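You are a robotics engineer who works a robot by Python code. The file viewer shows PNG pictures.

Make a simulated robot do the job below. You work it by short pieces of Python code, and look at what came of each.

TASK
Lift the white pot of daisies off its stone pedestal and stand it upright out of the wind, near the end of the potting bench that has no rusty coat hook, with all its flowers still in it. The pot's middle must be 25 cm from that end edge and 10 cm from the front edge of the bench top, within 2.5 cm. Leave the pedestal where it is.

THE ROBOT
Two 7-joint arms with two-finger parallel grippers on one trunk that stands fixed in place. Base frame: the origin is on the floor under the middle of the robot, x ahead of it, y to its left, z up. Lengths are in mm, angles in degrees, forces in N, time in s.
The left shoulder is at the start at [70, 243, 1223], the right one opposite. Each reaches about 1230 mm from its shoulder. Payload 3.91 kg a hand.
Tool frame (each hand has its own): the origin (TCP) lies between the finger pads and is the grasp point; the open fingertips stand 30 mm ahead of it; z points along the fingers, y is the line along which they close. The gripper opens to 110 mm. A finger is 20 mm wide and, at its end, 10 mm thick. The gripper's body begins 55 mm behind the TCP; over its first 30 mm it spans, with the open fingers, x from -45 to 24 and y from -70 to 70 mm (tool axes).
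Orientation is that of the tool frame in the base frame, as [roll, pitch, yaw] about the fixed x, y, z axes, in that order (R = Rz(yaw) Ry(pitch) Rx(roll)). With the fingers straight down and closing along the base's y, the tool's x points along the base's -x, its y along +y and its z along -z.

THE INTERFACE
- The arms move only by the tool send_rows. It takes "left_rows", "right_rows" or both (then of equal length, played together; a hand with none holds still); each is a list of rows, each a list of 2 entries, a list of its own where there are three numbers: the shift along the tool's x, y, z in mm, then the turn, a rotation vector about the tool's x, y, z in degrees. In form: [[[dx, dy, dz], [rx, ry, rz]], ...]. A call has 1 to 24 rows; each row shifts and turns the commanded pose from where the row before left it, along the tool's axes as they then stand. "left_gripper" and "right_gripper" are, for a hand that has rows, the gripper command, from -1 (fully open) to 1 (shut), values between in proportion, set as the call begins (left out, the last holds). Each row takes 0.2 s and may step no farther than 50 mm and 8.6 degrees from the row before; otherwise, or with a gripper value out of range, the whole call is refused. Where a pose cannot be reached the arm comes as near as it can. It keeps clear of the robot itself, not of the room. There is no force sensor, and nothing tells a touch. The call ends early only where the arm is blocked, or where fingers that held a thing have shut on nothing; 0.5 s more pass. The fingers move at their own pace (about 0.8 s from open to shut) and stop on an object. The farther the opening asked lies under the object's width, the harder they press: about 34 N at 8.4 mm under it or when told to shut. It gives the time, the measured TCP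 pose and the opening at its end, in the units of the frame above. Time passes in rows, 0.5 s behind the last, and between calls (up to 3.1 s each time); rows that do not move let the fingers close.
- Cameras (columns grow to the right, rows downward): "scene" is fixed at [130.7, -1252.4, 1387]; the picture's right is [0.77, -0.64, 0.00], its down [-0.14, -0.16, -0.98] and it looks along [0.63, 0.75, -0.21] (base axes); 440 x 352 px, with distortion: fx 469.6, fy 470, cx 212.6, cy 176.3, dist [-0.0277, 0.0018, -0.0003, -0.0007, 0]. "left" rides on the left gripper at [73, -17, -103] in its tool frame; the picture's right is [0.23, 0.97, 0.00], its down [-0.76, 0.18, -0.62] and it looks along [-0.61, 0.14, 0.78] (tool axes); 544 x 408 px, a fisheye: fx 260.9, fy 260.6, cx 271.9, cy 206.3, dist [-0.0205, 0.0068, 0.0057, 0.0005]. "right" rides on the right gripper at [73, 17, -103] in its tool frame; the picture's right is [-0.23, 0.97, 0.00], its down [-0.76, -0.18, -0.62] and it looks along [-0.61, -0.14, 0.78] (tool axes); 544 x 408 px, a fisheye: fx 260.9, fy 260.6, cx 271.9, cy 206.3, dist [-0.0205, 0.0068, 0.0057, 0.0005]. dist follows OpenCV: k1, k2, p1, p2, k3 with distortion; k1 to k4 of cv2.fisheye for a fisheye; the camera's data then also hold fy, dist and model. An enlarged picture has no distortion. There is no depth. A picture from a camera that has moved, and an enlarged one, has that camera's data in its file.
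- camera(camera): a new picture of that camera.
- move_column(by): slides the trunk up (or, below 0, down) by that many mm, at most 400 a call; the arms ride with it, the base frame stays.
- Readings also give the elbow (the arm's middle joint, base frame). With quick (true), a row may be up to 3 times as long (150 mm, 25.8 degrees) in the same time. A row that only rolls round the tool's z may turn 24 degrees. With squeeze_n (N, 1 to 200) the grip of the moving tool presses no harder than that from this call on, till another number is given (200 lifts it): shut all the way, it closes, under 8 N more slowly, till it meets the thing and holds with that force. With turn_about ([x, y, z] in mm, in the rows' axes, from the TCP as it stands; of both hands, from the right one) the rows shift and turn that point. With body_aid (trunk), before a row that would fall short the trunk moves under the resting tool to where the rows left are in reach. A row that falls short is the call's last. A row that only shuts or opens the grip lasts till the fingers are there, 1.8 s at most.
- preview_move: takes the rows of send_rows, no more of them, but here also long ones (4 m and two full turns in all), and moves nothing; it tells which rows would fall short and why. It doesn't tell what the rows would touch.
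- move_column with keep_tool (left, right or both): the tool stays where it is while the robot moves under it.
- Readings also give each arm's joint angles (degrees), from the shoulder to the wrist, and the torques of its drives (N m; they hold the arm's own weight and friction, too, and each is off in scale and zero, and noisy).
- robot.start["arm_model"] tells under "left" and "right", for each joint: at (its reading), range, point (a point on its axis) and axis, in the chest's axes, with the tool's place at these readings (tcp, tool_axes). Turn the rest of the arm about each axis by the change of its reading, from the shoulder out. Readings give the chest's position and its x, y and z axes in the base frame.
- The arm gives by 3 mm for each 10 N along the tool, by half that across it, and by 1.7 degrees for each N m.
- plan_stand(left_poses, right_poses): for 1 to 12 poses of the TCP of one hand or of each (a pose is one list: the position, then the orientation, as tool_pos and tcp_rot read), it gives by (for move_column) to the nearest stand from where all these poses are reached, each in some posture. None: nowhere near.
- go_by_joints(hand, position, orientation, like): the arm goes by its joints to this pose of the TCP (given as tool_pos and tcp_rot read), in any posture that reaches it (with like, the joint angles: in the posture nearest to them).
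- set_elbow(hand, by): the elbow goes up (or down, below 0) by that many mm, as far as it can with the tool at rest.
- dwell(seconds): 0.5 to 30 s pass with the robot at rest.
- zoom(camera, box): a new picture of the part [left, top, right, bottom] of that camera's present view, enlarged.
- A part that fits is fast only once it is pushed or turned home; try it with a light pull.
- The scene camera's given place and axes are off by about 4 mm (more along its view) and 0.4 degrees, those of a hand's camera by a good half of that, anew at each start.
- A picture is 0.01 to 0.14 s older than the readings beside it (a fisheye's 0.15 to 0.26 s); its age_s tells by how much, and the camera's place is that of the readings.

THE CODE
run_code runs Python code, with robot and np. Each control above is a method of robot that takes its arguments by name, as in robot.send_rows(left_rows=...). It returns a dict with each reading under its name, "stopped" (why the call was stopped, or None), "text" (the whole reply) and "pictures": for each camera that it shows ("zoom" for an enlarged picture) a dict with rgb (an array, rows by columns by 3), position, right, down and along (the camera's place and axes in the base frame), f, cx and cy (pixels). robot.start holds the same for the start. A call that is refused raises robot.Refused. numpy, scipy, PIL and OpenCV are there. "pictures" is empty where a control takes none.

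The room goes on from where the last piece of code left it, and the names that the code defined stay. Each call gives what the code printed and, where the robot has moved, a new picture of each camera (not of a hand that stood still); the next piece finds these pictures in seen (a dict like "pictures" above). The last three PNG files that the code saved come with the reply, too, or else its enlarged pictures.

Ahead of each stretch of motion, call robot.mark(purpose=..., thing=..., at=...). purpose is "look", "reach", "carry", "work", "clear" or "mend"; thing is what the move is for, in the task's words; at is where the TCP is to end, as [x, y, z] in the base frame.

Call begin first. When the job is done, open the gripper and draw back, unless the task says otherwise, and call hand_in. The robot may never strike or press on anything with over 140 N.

Request:
begin()

```text
The code runs in /workdir/runs/start0.
time_s: 0.0
left_tool_pos: [855.8, 151.4, 1288.5]
left_tcp_rot: [179.9, 0.1, 180.0]
left_opening: 110.1
left_joint angles: [110.0, 33.9, -91.8, 84.3, -74.6, 100.6, -128.5]
left_joint torques: [48.85, -4.86, 16.18, -4.32, -0.28, 0.37, 0.22]
left_elbow: [513.6, 514.5, 1381.4]
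right_tool_pos: [560.8, -310.5, 1232.3]
right_tcp_rot: [179.9, -0.1, 179.9]
right_opening: 110.0
right_joint angles: [-18.6, 127.4, 31.1, 127.9, -57.4, 74.5, -130.2]
right_joint torques: [16.04, 26.04, 15.81, -8.11, 0.38, -0.27, -0.01]
right_elbow: [210.3, -660.1, 1541.1]
trunk travel left (down, up): [-668.0, 272.0]
chest position: [9.6, -1.4, 1221.8]
chest axes: [[1.0, -0.0002, -0.0088], [0.0002, 1.0, 0.0013], [0.0088, -0.0013, 1.0]]
at 0 s; pictures: scene, right, left
```

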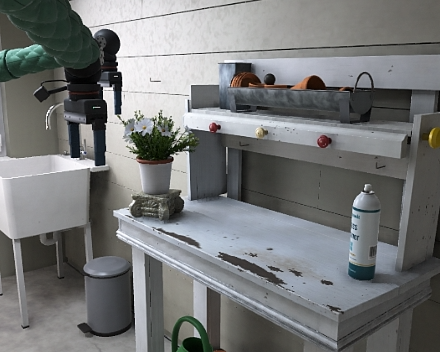

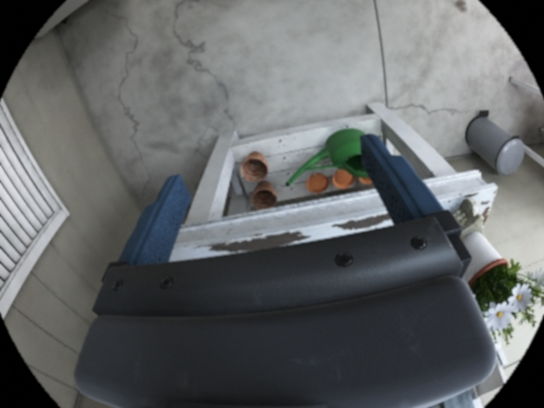

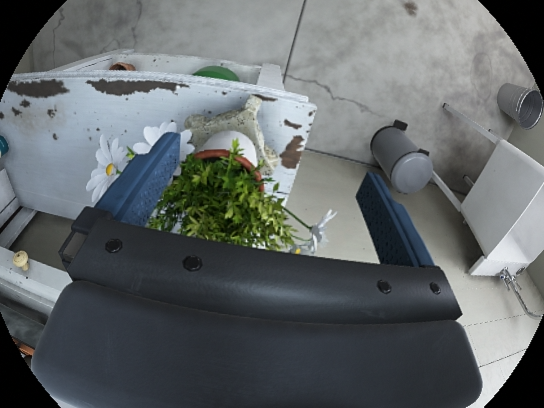

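```python
from PIL import Image
import json
print(robot.start.keys())
for k,v in robot.start['pictures'].items():
    print(k,{a:(b if a!='rgb' else b.shape) for a,b in v.items()})
print(robot.start['arm_model'])
Z={}
def zoom(name,cam,box):
    r=robot.zoom(camera=cam,box=box)
    p=r['pictures']['zoom']; Z[name]=p
    Image.fromarray(p['rgb']).save(name+'.png')
    print(name,{a:(b if a!='rgb' else b.shape) for a,b in p.items()})
    return p
zoom('s_all','scene',[90,40,440,352])
zoom('s_pot','scene',[100,100,230,230])
zoom('s_right','scene',[300,90,440,230])
```

```text
dict_keys(['stopped', 'text', 'time_s', 'left_tool_pos', 'left_tcp_rot', 'left_opening', 'left_joint angles', 'left_joint torques', 'left_elbow', 'right_tool_pos', 'right_tcp_rot', 'right_opening', 'right_joint angles', 'right_joint torques', 'right_elbow', 'trunk travel left (down, up)', 'chest position', 'chest axes', 'pictures', 'arm_model'])
scene {'position': array([  130.7, -1252.4,  1387. ]), 'right': array([ 0.768 , -0.6404,  0.    ]), 'down': array([-0.1368, -0.164 , -0.9769]), 'along': array([ 0.6256,  0.7503, -0.2136]), 'f': 469.6, 'cx': 212.6, 'cy': 176.3, 'fy': 470.0, 'dist': array([-0.0277,  0.0018, -0.0003, -0.0007,  0.    ]), 'model': 'radial', 'age_s': 0.091, 'rgb': (352, 440, 3)}
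right {'position': array([ 488.5, -295.8, 1333.8]), 'right': array([0.2281, 0.9736, 0.0022]), 'down': array([ 0.7614, -0.1798,  0.6229]), 'along': array([ 0.6068, -0.1405, -0.7823]), 'f': 260.9, 'cx': 271.9, 'cy': 206.3, 'fy': 260.6, 'dist': array([-0.0205,  0.0068,  0.0057,  0.0005]), 'model': 'fisheye', 'age_s': 0.223, 'rgb': (408, 544, 3)}
left {'position': array([ 783.3,  134.5, 1390.9]), 'right': array([-0.2273,  0.9738,  0.0014]), 'down': array([0.7608, 0.1766, 0.6245]), 'along': array([ 0.6078,  0.1431, -0.7811]), 'f': 260.9, 'cx': 271.9, 'cy': 206.3, 'fy': 260.6, 'dist': array([-0.0205,  0.0068,  0.0057,  0.0005]), 'model': 'fisheye', 'age_s': 0.241, 'rgb': (408, 544, 3)}
{'left': {'at': [110.0, 33.9, -91.83, 84.28, -74.62, 100.56, -128.47], 'range': [[-66.0, 170.0], [-23.0, 147.0], [-147.0, 147.0], [2.0, 144.0], [-164.0, 164.0], [-115.0, 115.0], [-172.0, 172.0]], 'point': [[59.3, 157.4, 1.1], [59.3, 244.1, 1.0], [185.4, 334.6, 48.0], [499.5, 515.1, 164.0], [623.4, 415.9, 205.1], [829.9, 154.6, 271.2], [830.8, 154.5, 216.2]], 'axis': [[0.0, -1.0, 0.0013], [-0.3503, 0.0012, 0.9367], [-0.7774, -0.5581, -0.29], [0.3334, 0.0253, -0.9424], [-0.6082, 0.7696, -0.1945], [0.783, 0.6219, 0.0122], [-0.0167, 0.0014, 0.9999]], 'slides': [False, False, False, False, False, False, False], 'tcp': [833.0, 154.3, 81.2], 'tool_axes': [[-0.9999, 0.0002, -0.0167], [0.0002, 1.0, -0.0014], [0.0167, -0.0014, -0.9999]]}, 'right': {'at': [-18.64, 127.37, 31.14, 127.85, -57.44, 74.54, -130.18], 'range': [[-66.0, 170.0], [-23.0, 147.0], [-147.0, 147.0], [2.0, 144.0], [-164.0, 164.0], [-115.0, 115.0], [-172.0, 172.0]], 'point': [[59.3, -154.3, 1.5], [59.3, -240.9, 1.6], [89.9, -369.8, 95.3], [196.4, -658.7, 318.6], [323.6, -557.4, 297.4], [536.5, -307.8, 210.2], [537.5, -307.9, 155.2]], 'axis':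 [[0.0, -1.0, 0.0013], [-0.9503, 0.0004, 0.3112], [0.1889, -0.794, 0.5778], [-0.2798, 0.5205, 0.8067], [0.6274, 0.7352, -0.2568], [-0.7631, 0.6461, -0.0145], [0.0175, -0.0017, -0.9998]], 'slides': [False, False, False, False, False, False, False], 'tcp': [539.8, -308.1, 20.2], 'tool_axes': [[-0.9998, 0.0011, -0.0175], [0.0012, 1.0, -0.0016], [0.0175, -0.0017, -0.9998]]}}
s_all {'position': array([  130.7, -1252.4,  1387. ]), 'right': array([ 0.768 , -0.6404,  0.    ]), 'down': array([-0.1368, -0.164 , -0.9769]), 'along': array([ 0.6256,  0.7503, -0.2136]), 'f': 522.7, 'cx': 182.1, 'cy': 152.9, 'age_s': 0.091, 'rgb': (351, 440, 3)}
s_pot {'position': array([  130.7, -1252.4,  1387. ]), 'right': array([ 0.768 , -0.6404,  0.    ]), 'down': array([-0.1368, -0.164 , -0.9769]), 'along': array([ 0.6256,  0.7503, -0.2136]), 'f': 1265.6, 'cx': 348.3, 'cy': 205.7, 'age_s': 0.091, 'rgb': (351, 440, 3)}
s_right {'position': array([  130.7, -1252.4,  1387. ]), 'right': array([ 0.768 , -0.6404,  0.    ]), 'down': array([-0.1368, -0.164 , -0.9769]), 'along': array([ 0.6256,  0.7503, -0.2136]), 'f': 1167.7, 'cx': -135.9, 'cy': 216.1, 'age_s': 0.091, 'rgb': (351, 440, 3)}
at 0 s; pictures: s_all.png, s_pot.png, s_right.png
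```

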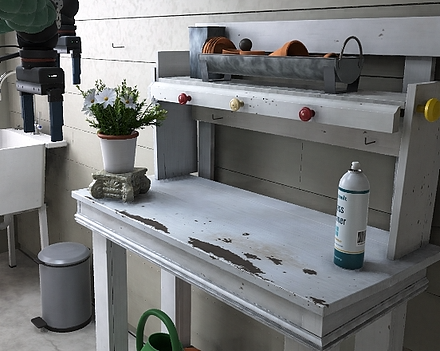

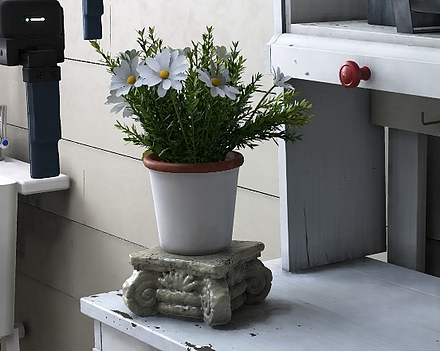

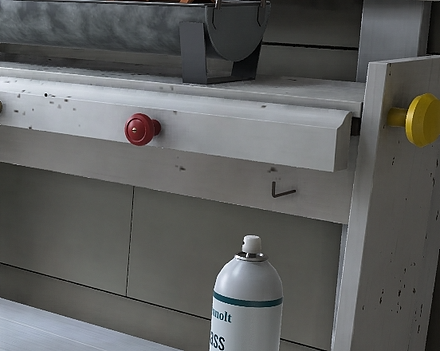

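```python
zoom('s_left','scene',[140,65,220,135])
zoom('r_pot','right',[420,150,544,400])
zoom('l_pot','left',[60,70,350,290])
```

```text
s_left {'position': array([  130.7, -1252.4,  1387. ]), 'right': array([ 0.768 , -0.6404,  0.    ]), 'down': array([-0.1368, -0.164 , -0.9769]), 'along': array([ 0.6256,  0.7503, -0.2136]), 'f': 2347.9, 'cx': 383.1, 'cy': 557.0, 'age_s': 0.091, 'rgb': (351, 440, 3)}
r_pot {'position': array([ 488.5, -295.8, 1333.8]), 'right': array([0.2281, 0.9736, 0.0022]), 'down': array([ 0.7614, -0.1798,  0.6229]), 'along': array([ 0.6068, -0.1405, -0.7823]), 'f': 216.3, 'cx': 80.1, 'cy': 80.1, 'age_s': 0.223, 'rgb': (544, 544, 3)}
l_pot {'position': array([ 783.3,  134.5, 1390.9]), 'right': array([-0.2273,  0.9738,  0.0014]), 'down': array([0.7608, 0.1766, 0.6245]), 'along': array([ 0.6078,  0.1431, -0.7811]), 'f': 343.9, 'cx': 425.3, 'cy': 332.1, 'age_s': 0.241, 'rgb': (544, 544, 3)}
at 0 s; pictures: s_left.png, r_pot.png, l_pot.png
```

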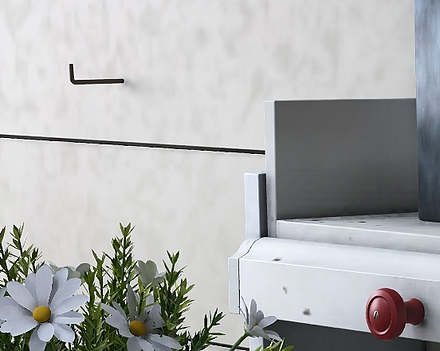

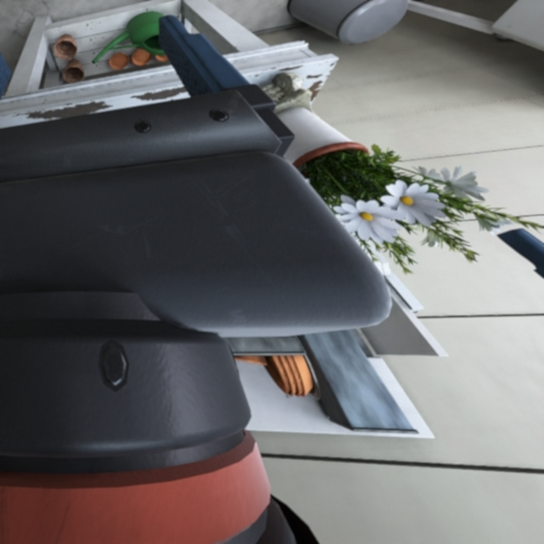

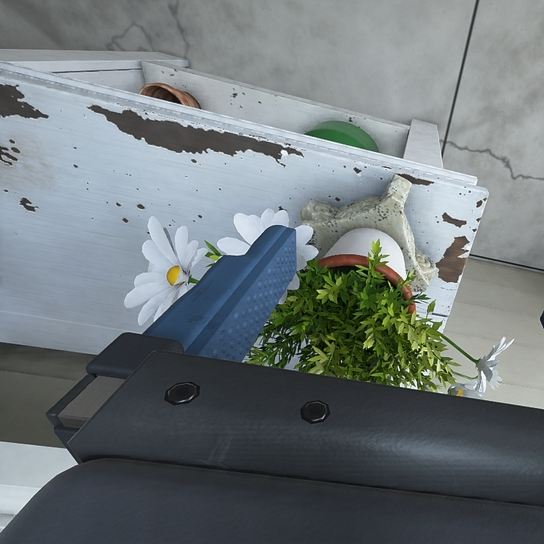

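```python
import cv2
def ray(p,u,v):
    fy=p.get('fy',p['f'])
    K=np.array([[p['f'],0,p['cx']],[0,fy,p['cy']],[0,0,1.]])
    pt=np.array([[[u,v]]],float)
    if p.get('model')=='fisheye':
        x,y=cv2.fisheye.undistortPoints(pt,K,np.array(p['dist'],float))[0,0]
    elif p.get('model')=='radial':
        x,y=cv2.undistortPoints(pt,K,np.array(p['dist'],float))[0,0]
    else:
        x=(u-p['cx'])/p['f']; y=(v-p['cy'])/fy
    d=x*np.array(p['right'])+y*np.array(p['down'])+np.array(p['along'])
    return np.array(p['position'],float),d/np.linalg.norm(d)
def proj(p,P):
    P=np.atleast_2d(np.array(P,float))-p['position']
    c=np.stack([P@p['right'],P@p['down'],P@p['along']],1)
    fy=p.get('fy',p['f'])
    K=np.array([[p['f'],0,p['cx']],[0,fy,p['cy']],[0,0,1.]])
    if p.get('model')=='fisheye':
        r=np.hypot(c[:,0],c[:,1]); th=np.arctan2(r,c[:,2]); k=p['dist']
        td=th*(1+k[0]*th**2+k[1]*th**4+k[2]*th**6+k[3]*th**8)
        return np.stack([p['f']*td*c[:,0]/r+p['cx'],fy*td*c[:,1]/r+p['cy']],1)
    elif p.get('model')=='radial':
        return cv2.projectPoints(c,np.zeros(3),np.zeros(3),K,np.array(p['dist'],float))[0][:,0]
    return np.stack([p['f']*c[:,0]/c[:,2]+p['cx'],fy*c[:,1]/c[:,2]+p['cy']],1)
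def tri(*rays):
    A=np.zeros((3,3));b=np.zeros(3)
    for o,d in rays:
        M=np.eye(3)-np.outer(d,d);A+=M;b+=M@o
    P=np.linalg.solve(A,b)
    return P,[round(float(np.linalg.norm(np.cross(P-o,d))),1) for o,d in rays]
def onz(r,z):
    o,d=r; return o+d*(z-o[2])/d[2]
def zoom(name,cam,box,up=2):
    r=robot.zoom(camera=cam,box=box)
    p=r['pictures']['zoom']; Z[name]=p
    im=Image.fromarray(p['rgb']); im=im.resize((im.width*up,im.height*up),Image.BICUBIC); im.save(name+'.png')
    print(name,p['f'],p['cx'],p['cy'],p['rgb'].shape)
    return p
zoom('s_fl','scene',[105,150,205,230])
zoom('s_fr','scene',[310,240,440,344])
zoom('l_fl','left',[170,70,340,200])
```

```text
s_fl 2057.6 472.7 115.0 (351, 440, 3)
s_fr 1557.9 -323.7 -211.7 (351, 440, 3)
l_fl 716.2 330.7 502.0 (544, 544, 3)
at 0 s; pictures: s_fl.png, s_fr.png, l_fl.png
```

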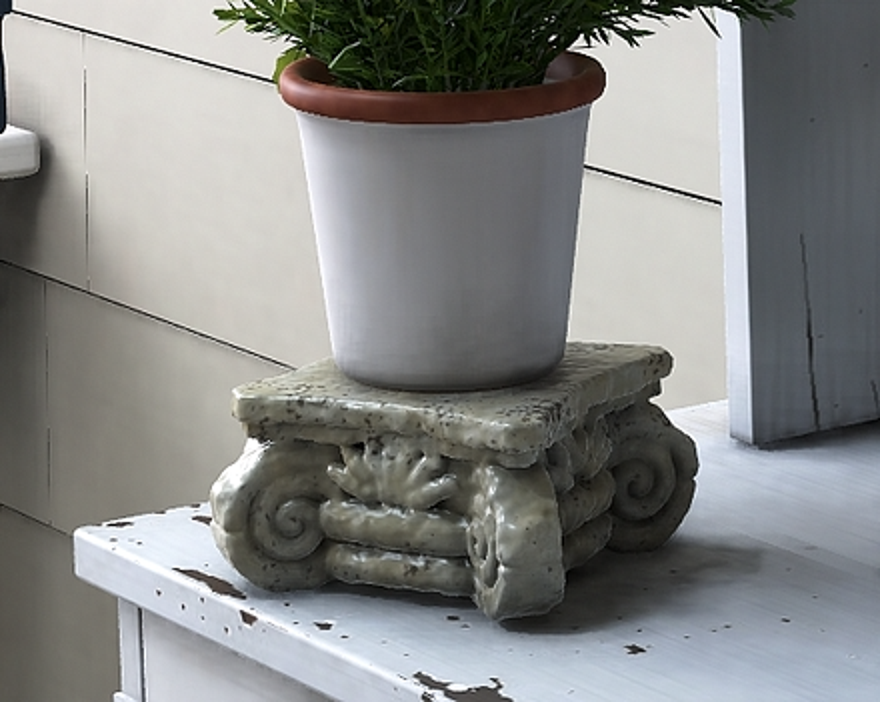

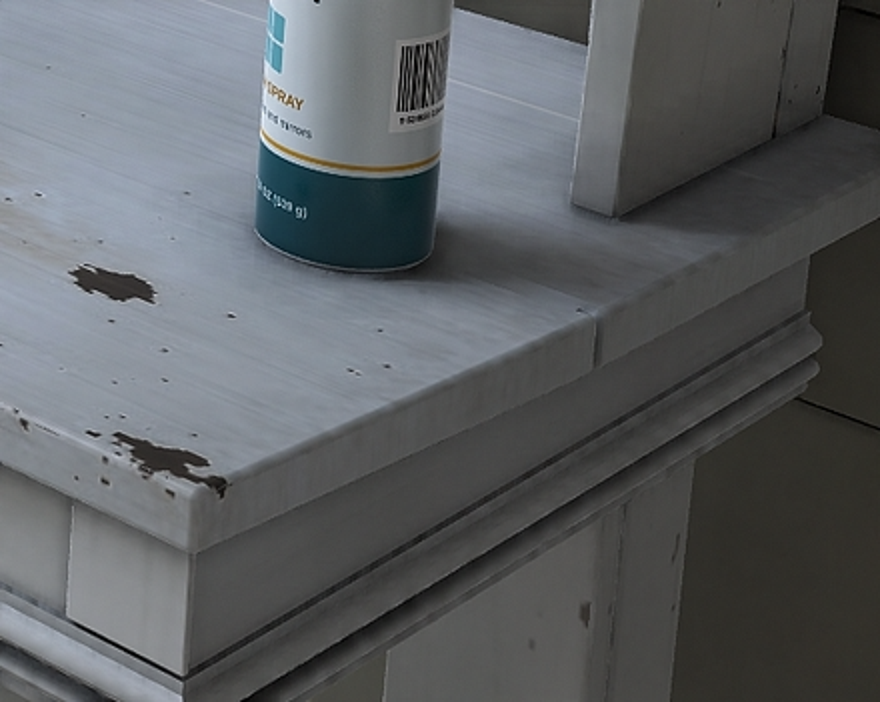

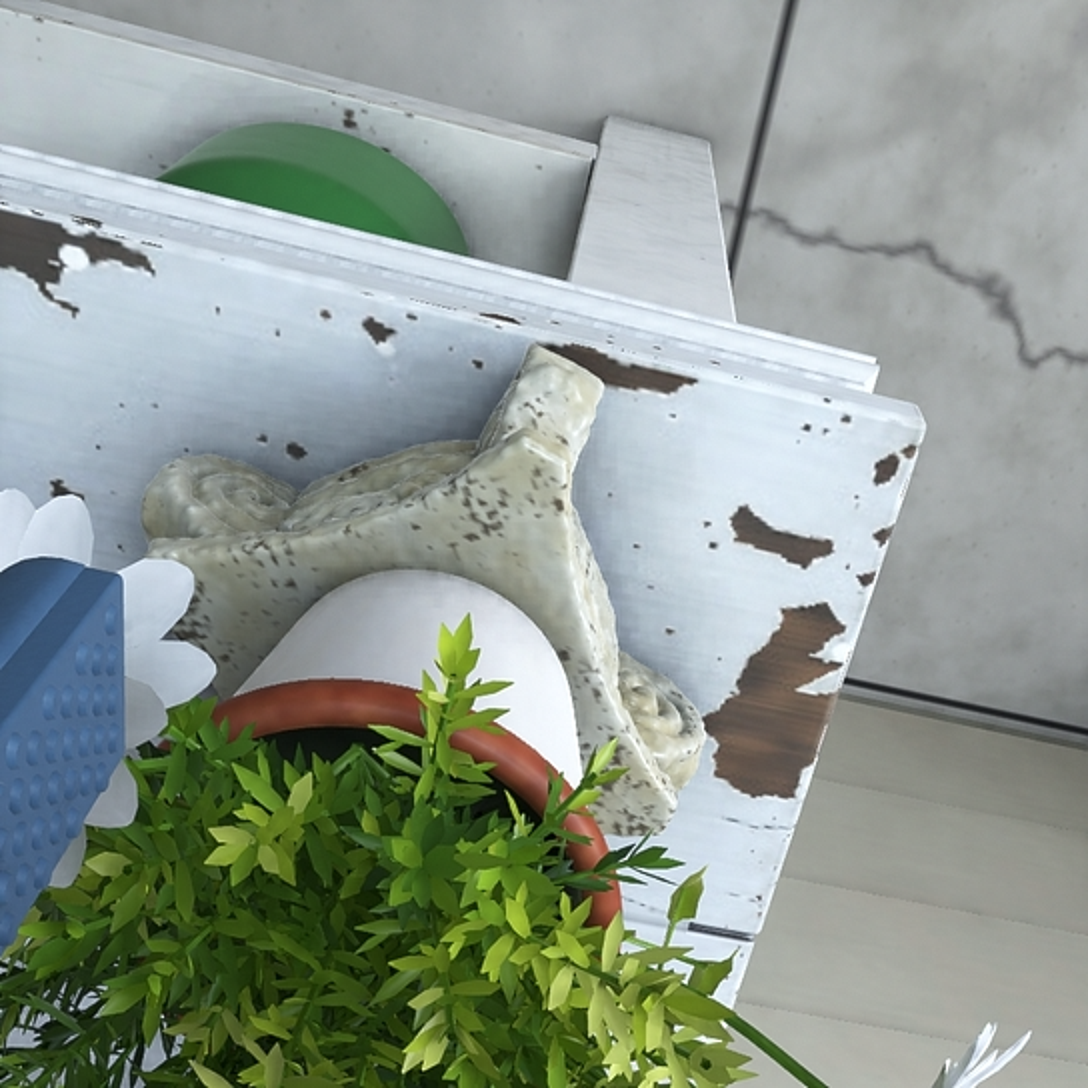

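```python
def R2(name,u,v,up=2): return ray(Z[name],(u+.5)/up-.5,(v+.5)/up-.5)
print('FL corner',tri(R2('s_fl',76,530),R2('l_fl',922,412)))
print('chip',tri(R2('s_fl',635,649),R2('l_fl',295,450)))
print('chip tip',tri(R2('s_fl',174,569),R2('l_fl',696,381)))
print('chip2 tip',tri(R2('s_fl',414,675),R2('l_fl',155,274)))
print('ped corner',tri(R2('s_fl',236,392),R2('l_fl',545,450)))
print('ped corner',tri(R2('s_fl',525,425),R2('l_fl',150,560)))
zoom('r_edge','right',[160,160,400,290])
zoom('l_edge','left',[0,50,200,230])
zoom('s_mid','scene',[140,200,340,330])
```

```text
FL corner (array([906.23640977, 250.27727928, 897.45404845]), [3.6, 3.6])
chip (array([1003.15898465,   29.66336362,  867.7161615 ]), [31.3, 31.3])
chip tip (array([912.30474937, 175.66798852, 897.03306096]), [1.9, 1.9])
chip2 tip (array([918.48320536,   3.21753702, 895.57152737]), [0.0, 0.0])
ped corner (array([918.88120987, 131.8132501 , 978.50041226]), [1.9, 1.9])
ped corner (array([979.62451958,  22.20076251, 975.98579387]), [3.6, 3.6])
r_edge 523.5 250.3 227.3 (544, 544, 3)
l_edge 236.9 507.7 507.7 (544, 544, 3)
s_mid 1027.8 159.3 -19.7 (351, 440, 3)
at 0 s; pictures: r_edge.png, l_edge.png, s_mid.png
```

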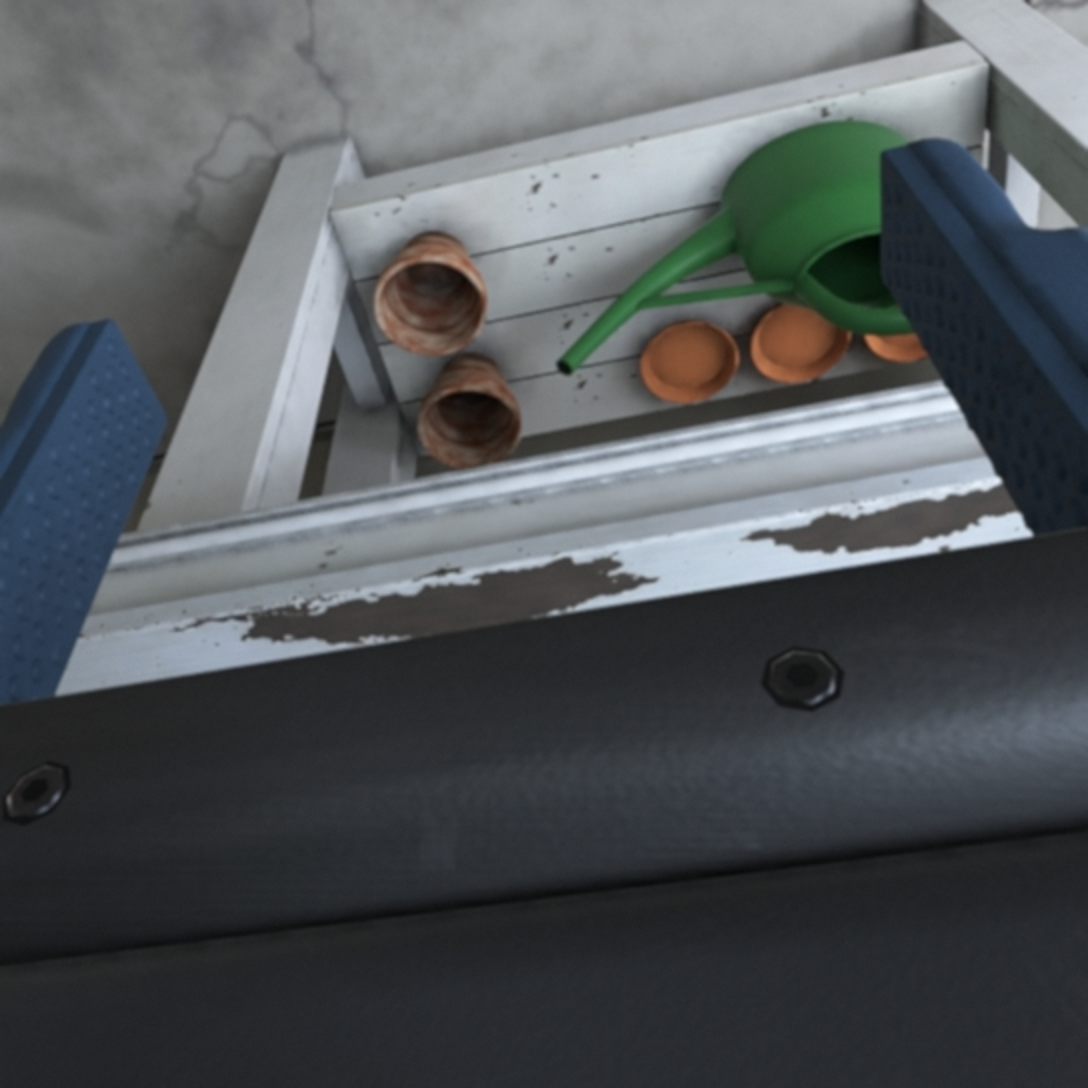

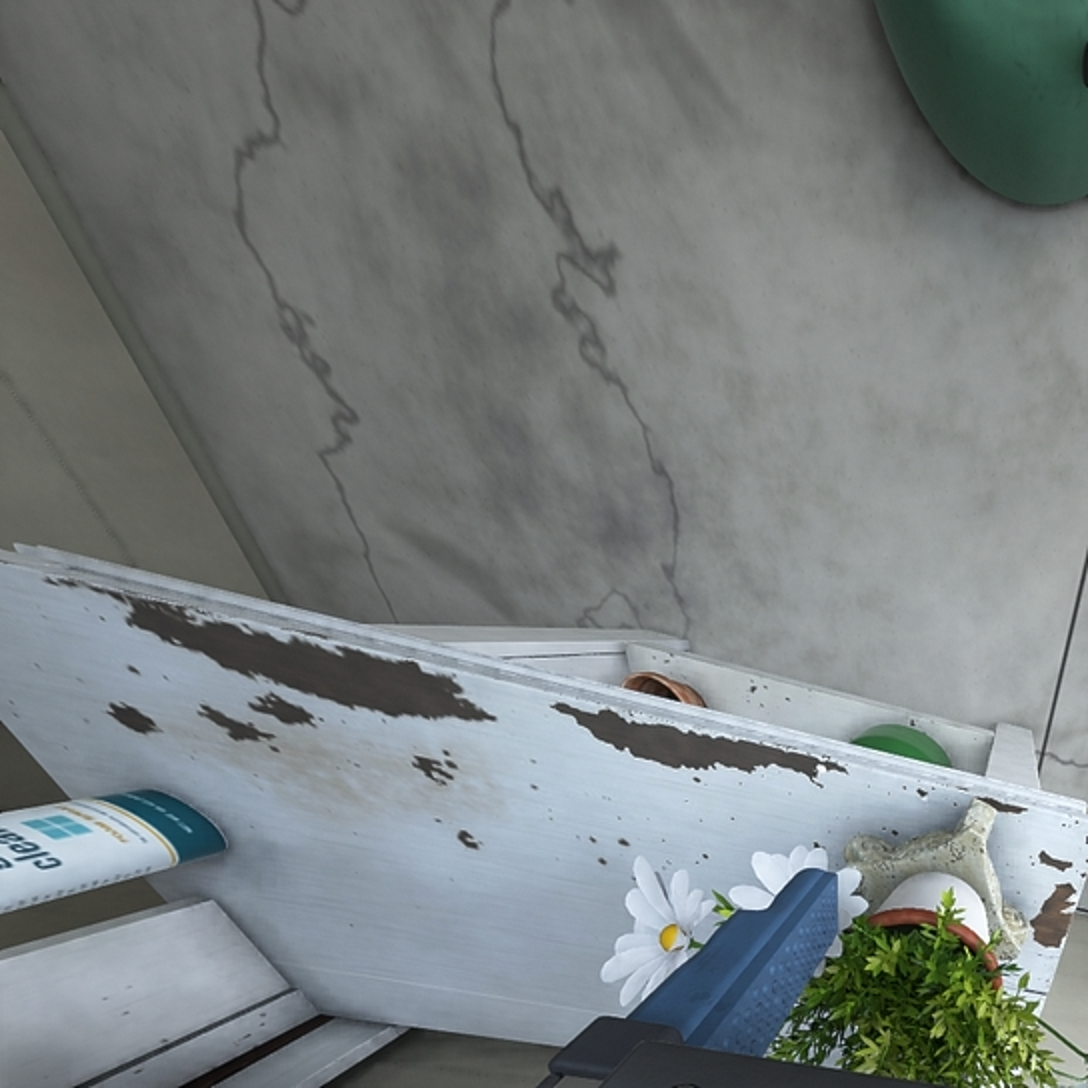

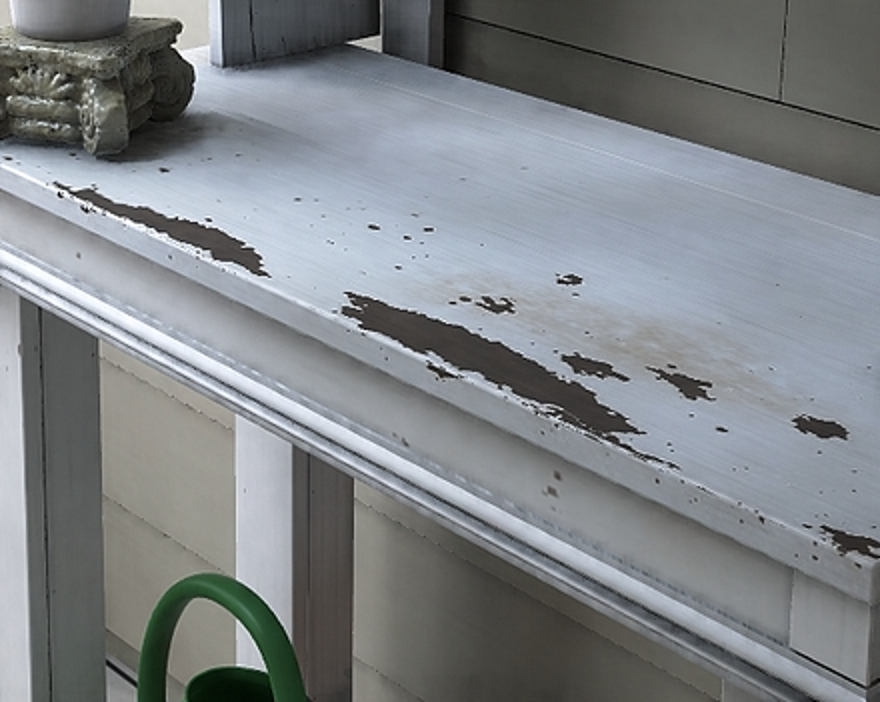

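```python
np.set_printoptions(precision=1,suppress=True)
print('tipA',tri(R2('s_mid',270,276),R2('l_edge',551,704),R2('r_edge',745,538)))
print('tipB',tri(R2('s_mid',344,292),R2('l_edge',497,719),R2('r_edge',658,579)))
print('spot',tri(R2('s_mid',569,280),R2('l_edge',468,839)))
print('spot',tri(R2('s_mid',820,427),R2('l_edge',133,718)))
print('spot',tri(R2('s_mid',722,430),R2('l_edge',133,669)))
print('tipA lr',tri(R2('l_edge',551,704),R2('r_edge',745,538)))
print('tipB lr',tri(R2('l_edge',497,719),R2('r_edge',658,579)))
for z in (894,897,900):
    print(z,'FR',onz(R2('s_fr',194,497),z),'endedge',onz(R2('s_fr',597,317),z),onz(R2('s_fr',878,183),z),'FL',onz(R2('s_fl',76,532),z),onz(R2('l_fl',926,408),z), 'Ledge',onz(R2('l_fl',752,940),z))
    print('  can',onz(R2('s_fr',345,230),z))
# pot silhouettes
for nm,(a,b) in {'rim':((279,85),(606,76)),'under':((297,112),(591,106)),'mid':((316,240),(579,232)),'bot':((334,360),(566,350))}.items():
    r1=R2('s_fl',*a);r2=R2('s_fl',*b)
    d=(r1[1]+r2[1]);d/=np.linalg.norm(d)
    ang=np.arccos(r1[1]@r2[1])
    for x in (980,1000):
        t=(x-r1[0][0])/d[0]
        print(nm,r1[0]+t*d,2*t*np.sin(ang/2))
```

```text
tipA (array([ 921.1, -252.3,  895.2]), [1.8, 1.1, 1.0])
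tipB (array([ 943.3, -304. ,  894.4]), [1.3, 1.3, 1.8])
spot (array([1071.2, -379.5,  893.9]), [0.9, 0.9])
spot (array([1017.6, -620.2,  893.2]), [0.3, 0.3])
spot (array([ 973.6, -587.8,  893.2]), [0.0, 0.0])
tipA lr (array([ 920.9, -252.4,  893.8]), [0.2, 0.2])
tipB lr (array([ 945.1, -305.7,  891.3]), [0.1, 0.1])
894 FR [ 908.9 -732.9  894. ] endedge [1126.2 -748.2  894. ] [1321.6 -757.7  894. ] FL [914.2 258.  894. ] [902.2 253.4 894. ] Ledge [1126.7  255.1  894. ]
  can [1122.4 -648.9  894. ]
897 FR [ 904.2 -736.   897. ] endedge [1120.1 -751.3  897. ] [1314.3 -760.7  897. ] FL [909.5 248.8 897. ] [901.5 252.7 897. ] Ledge [1124.7  254.4  897. ]
  can [1116.3 -652.6  897. ]
900 FR [ 899.5 -739.2  900. ] endedge [1114.  -754.3  900. ] [1307.1 -763.7  900. ] FL [904.7 239.6 900. ] [900.8 252.  900. ] Ledge [1122.6  253.7  900. ]
  can [1110.3 -656.2  900. ]
rim [ 980.    67.9 1105.4] 124.75827655184932
rim [1000.    99.  1098.8] 127.69618486579846
under [ 980.    67.5 1094.3] 112.30954492358354
under [1000.    98.6 1087.4] 114.95430048518917
mid [ 980.    67.5 1044.2] 101.18537164039223
mid [1000.    98.6 1036.2] 103.56816621569878
bot [980.   68.1 996.6] 89.89651117620642
bot [1000.    99.2  987.4] 92.01346657891939
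at 0 s; pictures: none, as the robot has not moved
```

```python
zoom('r_pot2','right',[450,190,530,290])
zoom('l_pot2','left',[185,115,275,205])
zoom('s_pot2','scene',[118,140,192,199])
```

```text
r_pot2 662.0 -545.2 127.6 (544, 544, 3)
l_pot2 1441.9 525.0 551.1 (544, 544, 3)
s_pot2 2788.2 562.2 215.6 (351, 440, 3)
at 0 s; pictures: r_pot2.png, l_pot2.png, s_pot2.png
```

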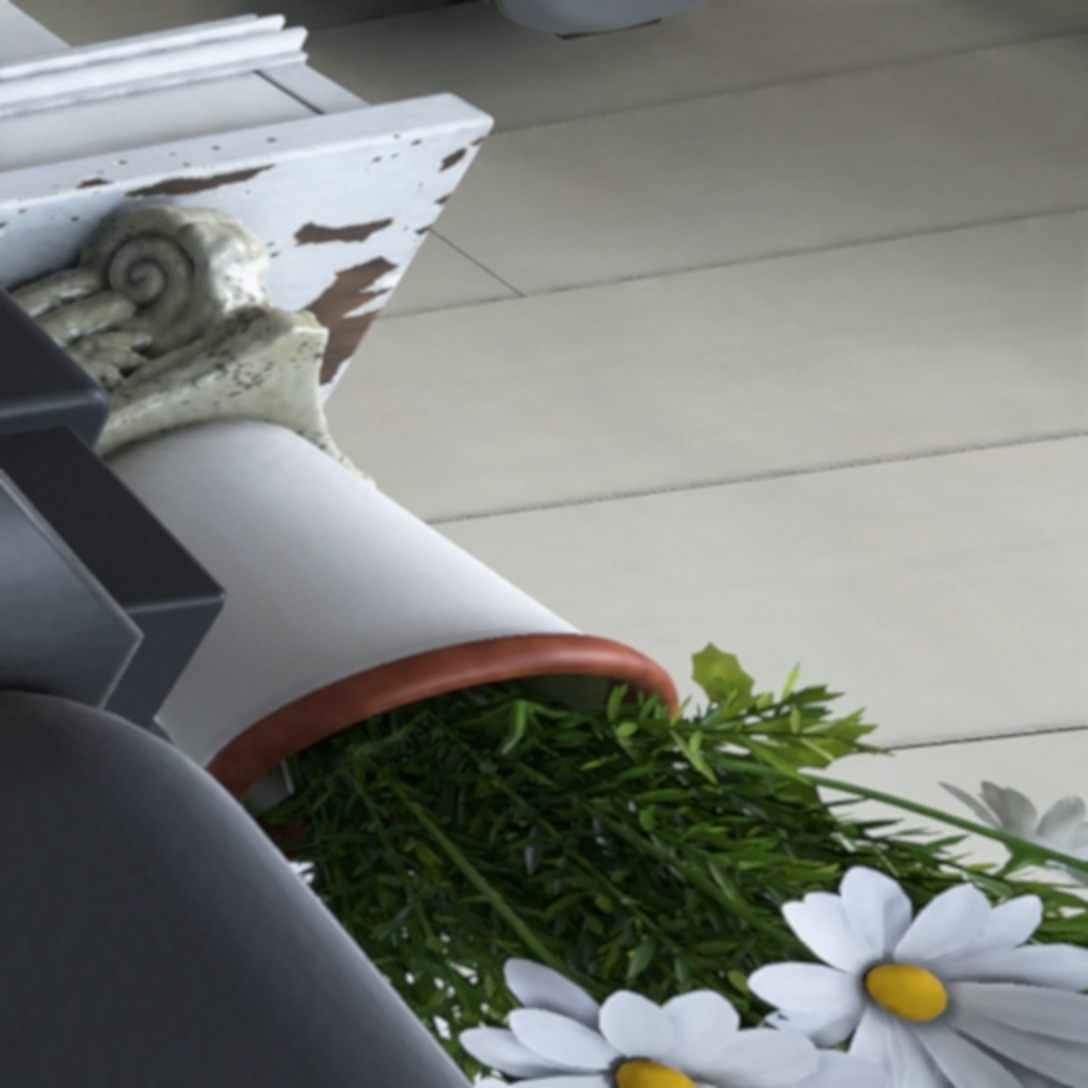

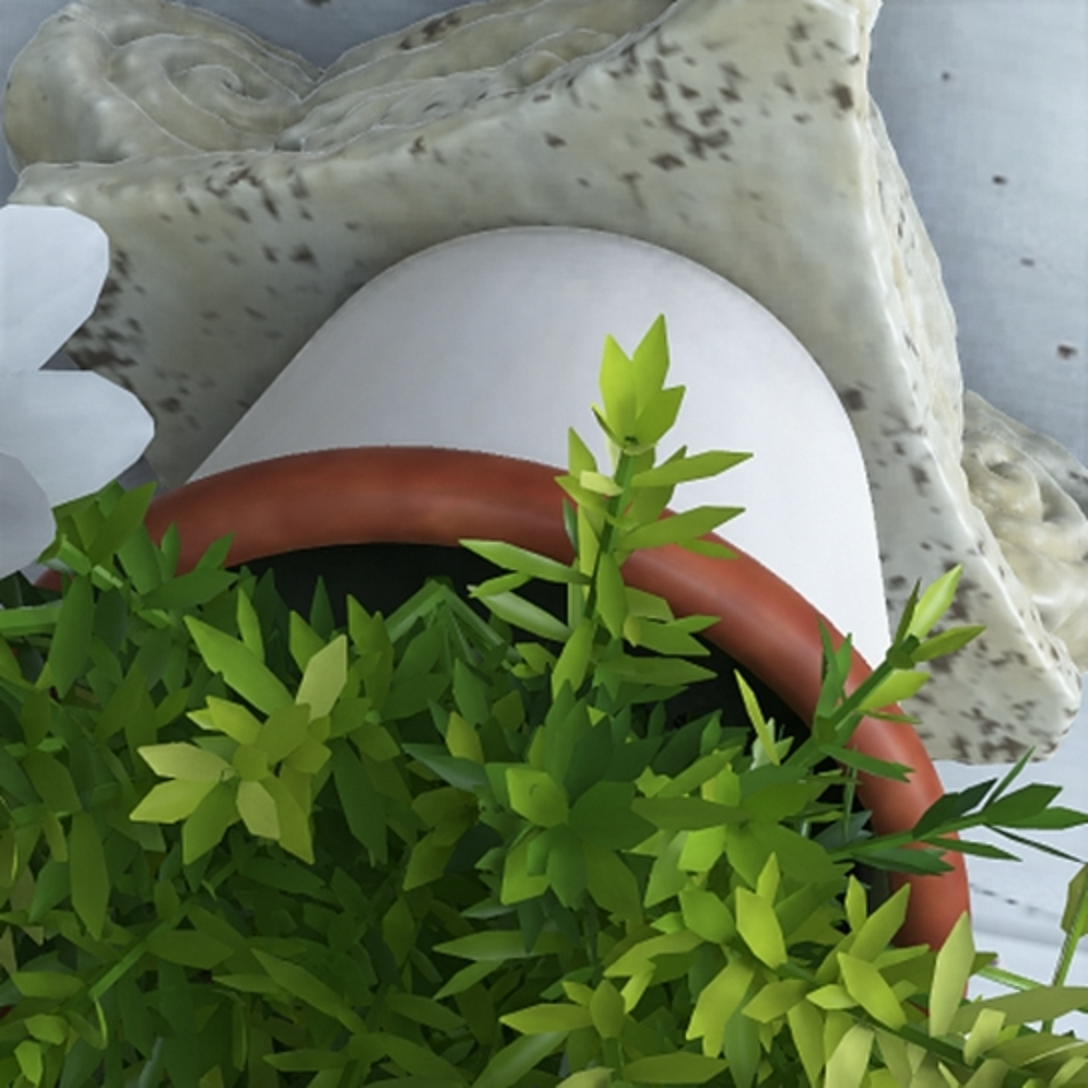

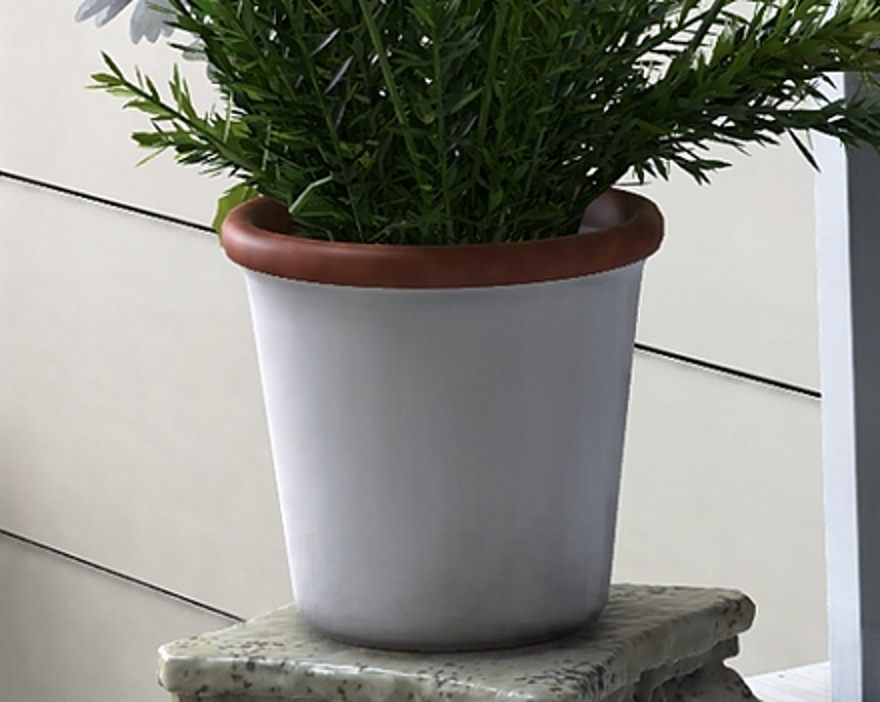

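```python
from scipy.optimize import least_squares
from scipy.spatial.transform import Rotation as Rot
def cam_of(n): return {'s':0,'l':1,'r':2}[n[0]]
pts=[ # on bench top
 [('s_fl',174,569),('l_fl',696,381),('r_pot2',274,166)],
 [('s_fl',414,675),('l_fl',155,274)],
 [('s_mid',270,276),('l_edge',551,704),('r_edge',745,538)],
 [('s_mid',344,292),('l_edge',497,719),('r_edge',658,579)],
 [('s_mid',569,280),('l_edge',468,839)],
 [('s_mid',820,427),('l_edge',133,718)],
 [('s_mid',722,430),('l_edge',133,669)],
 [('l_fl',887,468),('r_pot2',453,159),('s_fl',118,524)],
 [('l_fl',833,546),('r_pot2',392,221)],
]
side=[('s_pot2',249,300),('s_pot2',264,400),('s_pot2',279,500),('s_pot2',292,580),('s_pot2',639,300),('s_pot2',628,400),('s_pot2',618,500),('s_pot2',611,570),
 ('l_pot2',200,470),('l_pot2',260,400),('l_pot2',320,332),('l_pot2',872,500),('l_pot2',882,580),('l_pot2',889,630),
 ('r_pot2',400,505),('r_pot2',500,575),('r_pot2',560,616),('r_pot2',160,722),('r_pot2',190,757)]
rim=[('s_pot2',221,236),('s_pot2',664,222),('s_pot2',440,289),('s_pot2',260,197),('s_pot2',620,189),('l_pot2',400,447),('l_pot2',250,461),('l_pot2',540,463),('l_pot2',780,580),('l_pot2',930,765),('l_pot2',968,890),
 ('r_pot2',550,633),('r_pot2',400,660),('r_pot2',280,708),('r_pot2',670,680),('r_pot2',215,757)]
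foot=[('s_pot2',450,650),('s_pot2',350,643),('s_pot2',560,636),('l_pot2',550,226),('l_pot2',420,251),('l_pot2',700,263),('l_pot2',800,355),('r_pot2',240,420),('r_pot2',150,440)]
def corr(x,o):
    c=cam_of(o[0]); p,d=R2(*o)
    return p+x[6*c:6*c+3], Rot.from_rotvec(np.radians(x[6*c+3:6*c+6])).apply(d)
def ray_pts(r,C):
    o,d=r; t0=(C-o)@d; t=t0+np.linspace(-130,130,1041); return o+t[:,None]*d
def res(x):
    R=[]
    sig=[4,4,4,.4,.4,.4]+[2.2,2.2,2.2,.22,.22,.22]*2
    R+=list(x[:18]/np.array(sig)*1.3)
    zb,cx,cy,r0,sl,zr,Rr,tr,zf=x[18:27]
    for i,p in enumerate(pts):
        P=np.array([x[27+2*i],x[28+2*i],zb])
        for o in p:
            q,d=corr(x,o); R+=list(np.cross(P-q,d)/1.0)
    C=np.array([cx,cy,1040])
    for o in side:
        P=ray_pts(corr(x,o),C); R.append(np.min(np.hypot(P[:,0]-cx,P[:,1]-cy)-(r0+sl*(P[:,2]-1000)))/.5)
    for o in rim:
        P=ray_pts(corr(x,o),C); R.append(np.min(np.hypot(np.hypot(P[:,0]-cx,P[:,1]-cy)-Rr,P[:,2]-zr)-tr)/.7)
    for o in foot:
        P=ray_pts(corr(x,o),C); R.append(np.min(np.hypot(np.hypot(P[:,0]-cx,P[:,1]-cy)-(r0+sl*(zf+7-1000)-7),P[:,2]-zf-7)-7)/.7)
    R.append((tr-6)/.5)
    return np.array(R)
x0=np.r_[np.zeros(18),895,990,90,47,.12,1100,57,6,980,np.concatenate([tri(*[R2(*o) for o in p])[0][:2] for p in pts])]
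s=least_squares(res,x0,diff_step=None,x_scale='jac'); X=s.x
np.set_printoptions(precision=2,suppress=True)
print(X[:18].reshape(3,6),X[18:27],np.abs(s.fun).max(),s.cost)
zb=X[18]
for o in [('s_fr',194,497),('s_fr',597,317),('s_fr',878,183),('s_fr',400,404),('s_fr',0,410),('l_fl',926,408),('l_fl',752,940),('s_fr',345,230),('s_fr',617,217),('s_fr',824,116),('s_fl',754,446),('s_mid',380,38)]:
    print(o,onz(corr(X,o),zb))
```

```text
[[ 1.95  0.58 -0.56 -0.2  -0.08  0.16]
 [ 0.54  0.37 -0.85 -0.07 -0.   -0.14]
 [-1.13 -0.54  1.09  0.16  0.02  0.03]] [ 893.28 1004.15  109.74   48.25    0.11 1092.3    57.97    6.22  975.99] 2.654062379356162 16.07522749376646
('s_fr', 194, 497) [ 909.32 -732.41  893.28]
('s_fr', 597, 317) [1127.06 -746.8   893.28]
('s_fr', 878, 183) [1323.18 -755.4   893.28]
('s_fr', 400, 404) [1014.72 -738.94  893.28]
('s_fr', 0, 410) [ 907.73 -656.8   893.28]
('l_fl', 926, 408) [902.99 252.85 893.28]
('l_fl', 752, 940) [1127.43  253.98  893.28]
('s_fr', 345, 230) [1122.3  -647.95  893.28]
('s_fr', 617, 217) [1213.32 -707.06  893.28]
('s_fr', 824, 116) [1374.88 -709.33  893.28]
('s_fl', 754, 446) [1207.19  176.71  893.28]
('s_mid', 380, 38) [1389.55  170.57  893.28]
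at 0 s; pictures: none, as the robot has not moved
```

```python
S=robot.start['pictures']
for c in S: print(c,proj(S[c],[[1290,240,1200],[1290,280,1250],[1100,290,830]]))
zoom('s_grip','scene',[20,30,150,170])
zoom('s_plant','scene',[105,95,215,200])
zoom('s_rend','scene',[340,90,440,290])
```

```text
scene [[196.31 121.29]
 [190.16 108.19]
 [151.93 215.87]]
right [[495.61 342.93]
 [510.03 351.76]
 [479.64 219.9 ]]
left [[265.62 347.01]
 [285.28 370.47]
 [303.   173.96]]
s_grip 1169.8 539.3 366.3 (351, 440, 3)
s_plant 1566.5 395.7 271.4 (351, 440, 3)
s_rend 816.9 37.0 151.1 (351, 440, 3)
at 0 s; pictures: s_grip.png, s_plant.png, s_rend.png
```

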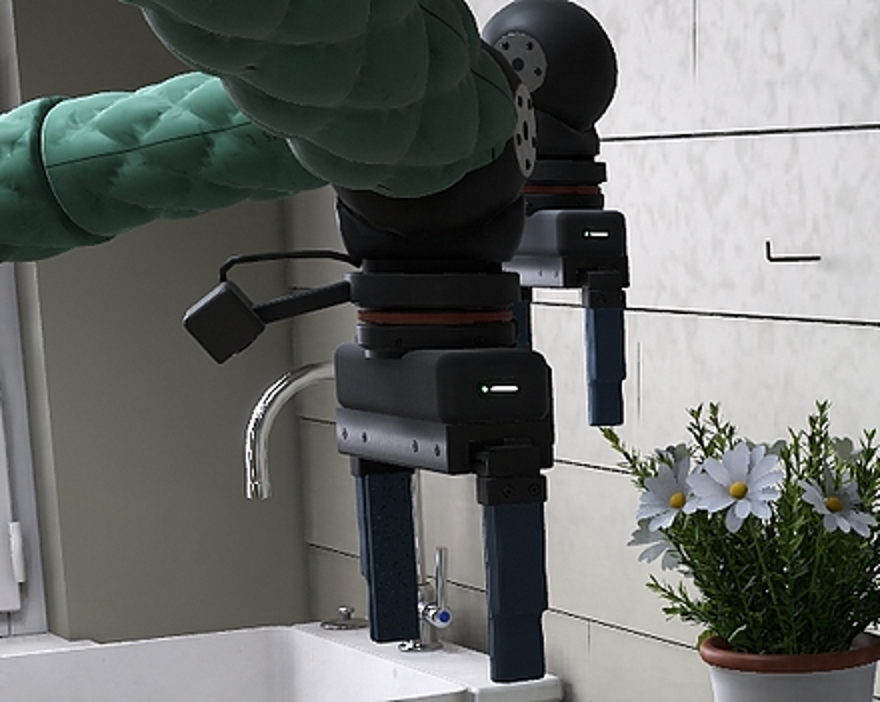

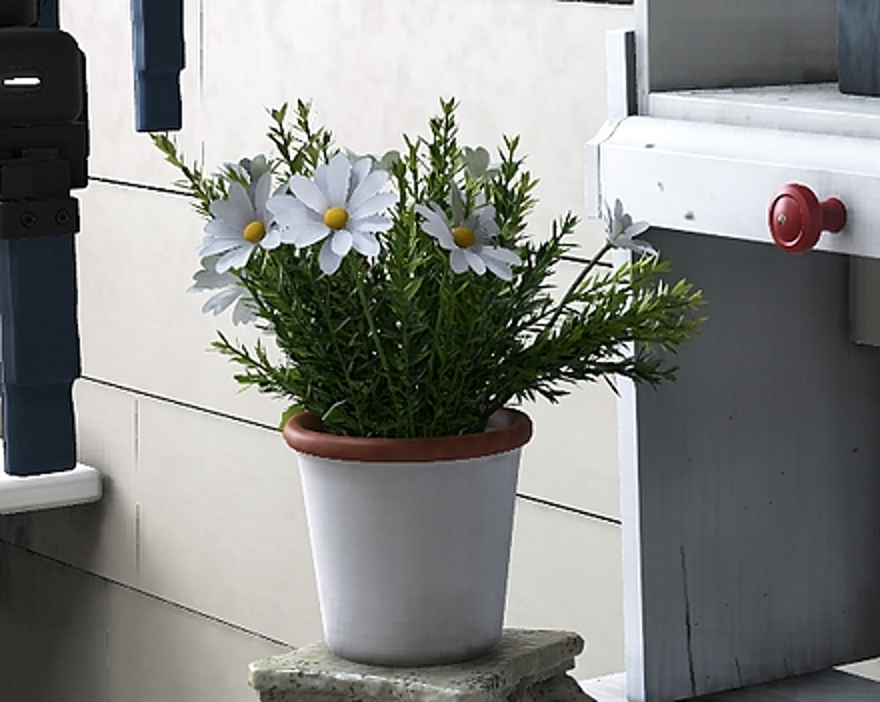

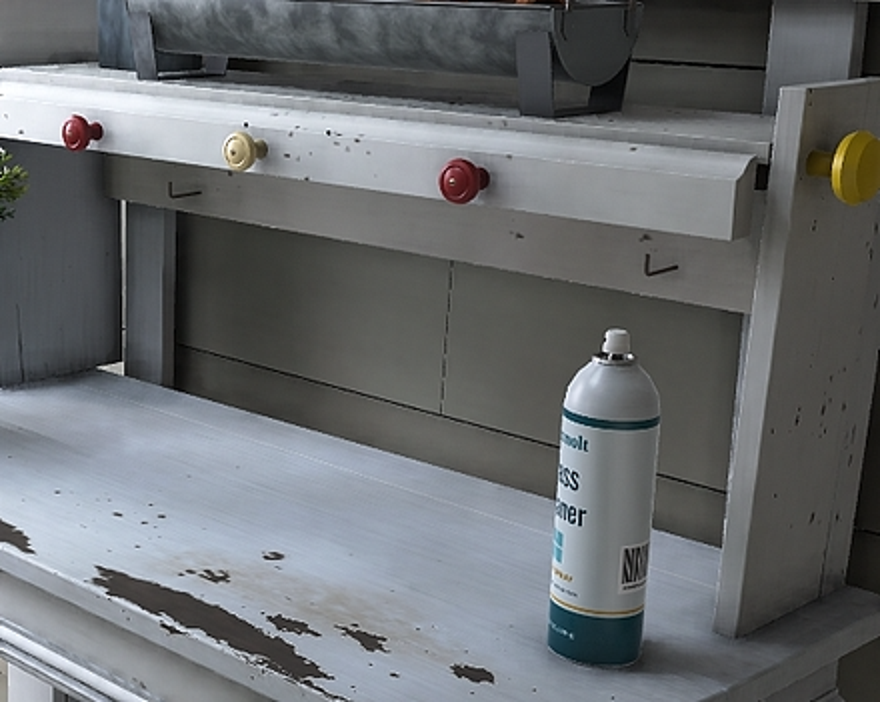

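```python
def ony(r,y):
    o,d=r; return o+d*(y-o[1])/d[1]
def Rm(rpy): return Rot.from_euler('xyz',rpy,degrees=True).as_matrix()
st=robot.start
p0=np.array(st['right_tool_pos']);R0=Rm(st['right_tcp_rot'])
print(proj(Z['s_grip'],S['right']['position'])*2)
for uv in [(183,325),(265,325),(227,281),(221,363),(222,265),(350,295),(338,225),(524,225),(552,360),(552,465)]:
    print(uv,R0.T@(ony(corr(X,('s_grip',)+uv),-296)-p0))
print('sprig',tri(corr(X,('s_plant',152,135)),R2('r_pot',543,228,1)))
print('daisy1',tri(corr(X,('s_plant',254,232)),corr(X,('r_pot2',905,992))))
print('daisy2',tri(corr(X,('s_plant',336,218)),corr(X,('r_pot2',655,1082)),corr(X,('l_edge',670,937))))
print('volute',tri(corr(X,('s_fl',212,500)),corr(X,('l_fl',570,362))))
print('vol centre',tri(corr(X,('s_fl',293,520)),corr(X,('r_pot2',140,275))))
o,d=corr(X,('s_plant',705,300))
for y in (-60,-20,20,60,100,140):
    P=ony((o,d),y); print(P,np.hypot(*(P[:2]-[1004,110])),proj(S['left'],P),proj(S['right'],P))
AM=st['arm_model']
def fk(q,hand='right',rd=st):
    m=AM[hand]; T=np.eye(4); pts=[]
    for i in range(7):
        a=np.array(m['axis'][i]);a/=np.linalg.norm(a);p=np.array(m['point'][i])
        pts.append((T@np.r_[p,1])[:3])
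        R=Rot.from_rotvec(a*np.radians(q[i]-m['at'][i])).as_matrix()
        Ti=np.eye(4);Ti[:3,:3]=R;Ti[:3,3]=p-R@p;T=T@Ti
    C=np.array(rd['chest axes']).T;c=np.array(rd['chest position'])
    return c+C@(T@np.r_[m['tcp'],1])[:3], C@T[:3,:3]@np.array(m['tool_axes']).T,[c+C@p for p in pts]
print(fk(st['right_joint angles']))
def Rtool(head,tilt):
    h,t=np.radians([head,tilt])
    z=np.array([np.cos(h)*np.cos(t),np.sin(h)*np.cos(t),-np.sin(t)]);y=np.array([-np.sin(h),np.cos(h),0])
    return np.stack([np.cross(y,z),y,z],1)
def rows_from(p,R,poses):
    rows=[]
    for q,Q in poses:
        rows.append([[float(v) for v in R.T@(q-p)],[float(v) for v in Rot.from_matrix(R.T@Q).as_rotvec(degrees=True)]]);p,R=q,Q
    return rows
Rg=Rtool(12,10);hd=np.array([np.cos(np.radians(12)),np.sin(np.radians(12)),0])
G=np.array([1004.2,109.7,1016])-15*hd; Tg=np.array([1002,-495,933.3])-15*hd
r=robot.preview_move(right_rows=rows_from(p0,R0,[(G-130*hd,Rg),(G,Rg),(G+[0,0,25],Rg),(Tg+[0,0,60],Rg),(Tg,Rg),(Tg-130*hd,Rg)]))
print(r['text'])
```

```text
[[249.21 354.86]]
(183, 325) [  99.59   14.52 -110.83]
(265, 325) [  66.54   14.58 -110.04]
(227, 281) [  80.76   14.58 -127.82]
(221, 363) [ 85.57  14.52 -95.37]
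(222, 265) [  82.3    14.59 -134.15]
(350, 295) [  29.89   14.66 -121.47]
(338, 225) [  33.19   14.7  -149.93]
(524, 225) [ -50.45   14.85 -150.12]
(552, 360) [-61.03  14.77 -91.68]
(552, 465) [-58.8   14.68 -45.34]
sprig (array([ 882.97,  148.44, 1248.46]), [0.5, 0.5])
daisy1 (array([ 890.33,   64.28, 1208.48]), [0.3, 0.3])
daisy2 (array([ 908.68,   18.46, 1217.42]), [0.7, 0.9, 0.9])
volute (array([906.37, 134.09, 932.23]), [1.3, 1.3])
vol centre (array([929.87, 110.77, 925.02]), [0.6, 0.6])
[1066.88  -60.   1173.73] 181.25518377771587 [[ 96.56 237.84]] [[434.04 340.06]]
[1098.23  -20.   1166.59] 160.55992965191928 [[124.87 254.01]] [[443.95 337.33]]
[1129.59   20.   1159.45] 154.50491483254712 [[152.05 268.31]] [[452.61 334.81]]
[1160.94   60.   1152.31] 164.7127036358873 [[177.49 280.66]] [[460.24 332.49]]
[1192.3   100.   1145.18] 188.56035931425876 [[200.79 291.16]] [[467.   330.35]]
[1223.65  140.   1138.04] 221.6889077163056 [[221.82 299.98]] [[473.02 328.37]]
(array([ 549.1 , -309.38, 1236.72]), array([[-1.  ,  0.  ,  0.01],
       [ 0.  ,  1.  , -0.  ],
       [-0.01, -0.  , -1.  ]]), [array([  68.88, -155.71, 1222.58]), array([  68.87, -242.31, 1222.56]), array([ 100.22, -371.29, 1315.91]), array([ 208.53, -660.39, 1538.1 ]), array([ 335.51, -559.04, 1515.78]), array([ 547.54, -309.35, 1426.75]), array([ 548.04, -309.37, 1371.74])])
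right hand would fall short: row 1, 2, 3, 4, 5, 6 (row 1: joint 1, 2 at its end (1 is at the shoulder); short by 166.0 mm and 25.0 degrees; another posture of the arm reaches the last pose; with body_aid the robot looks for a place from which the rows are in reach)
at 0 s; pictures: scene
```

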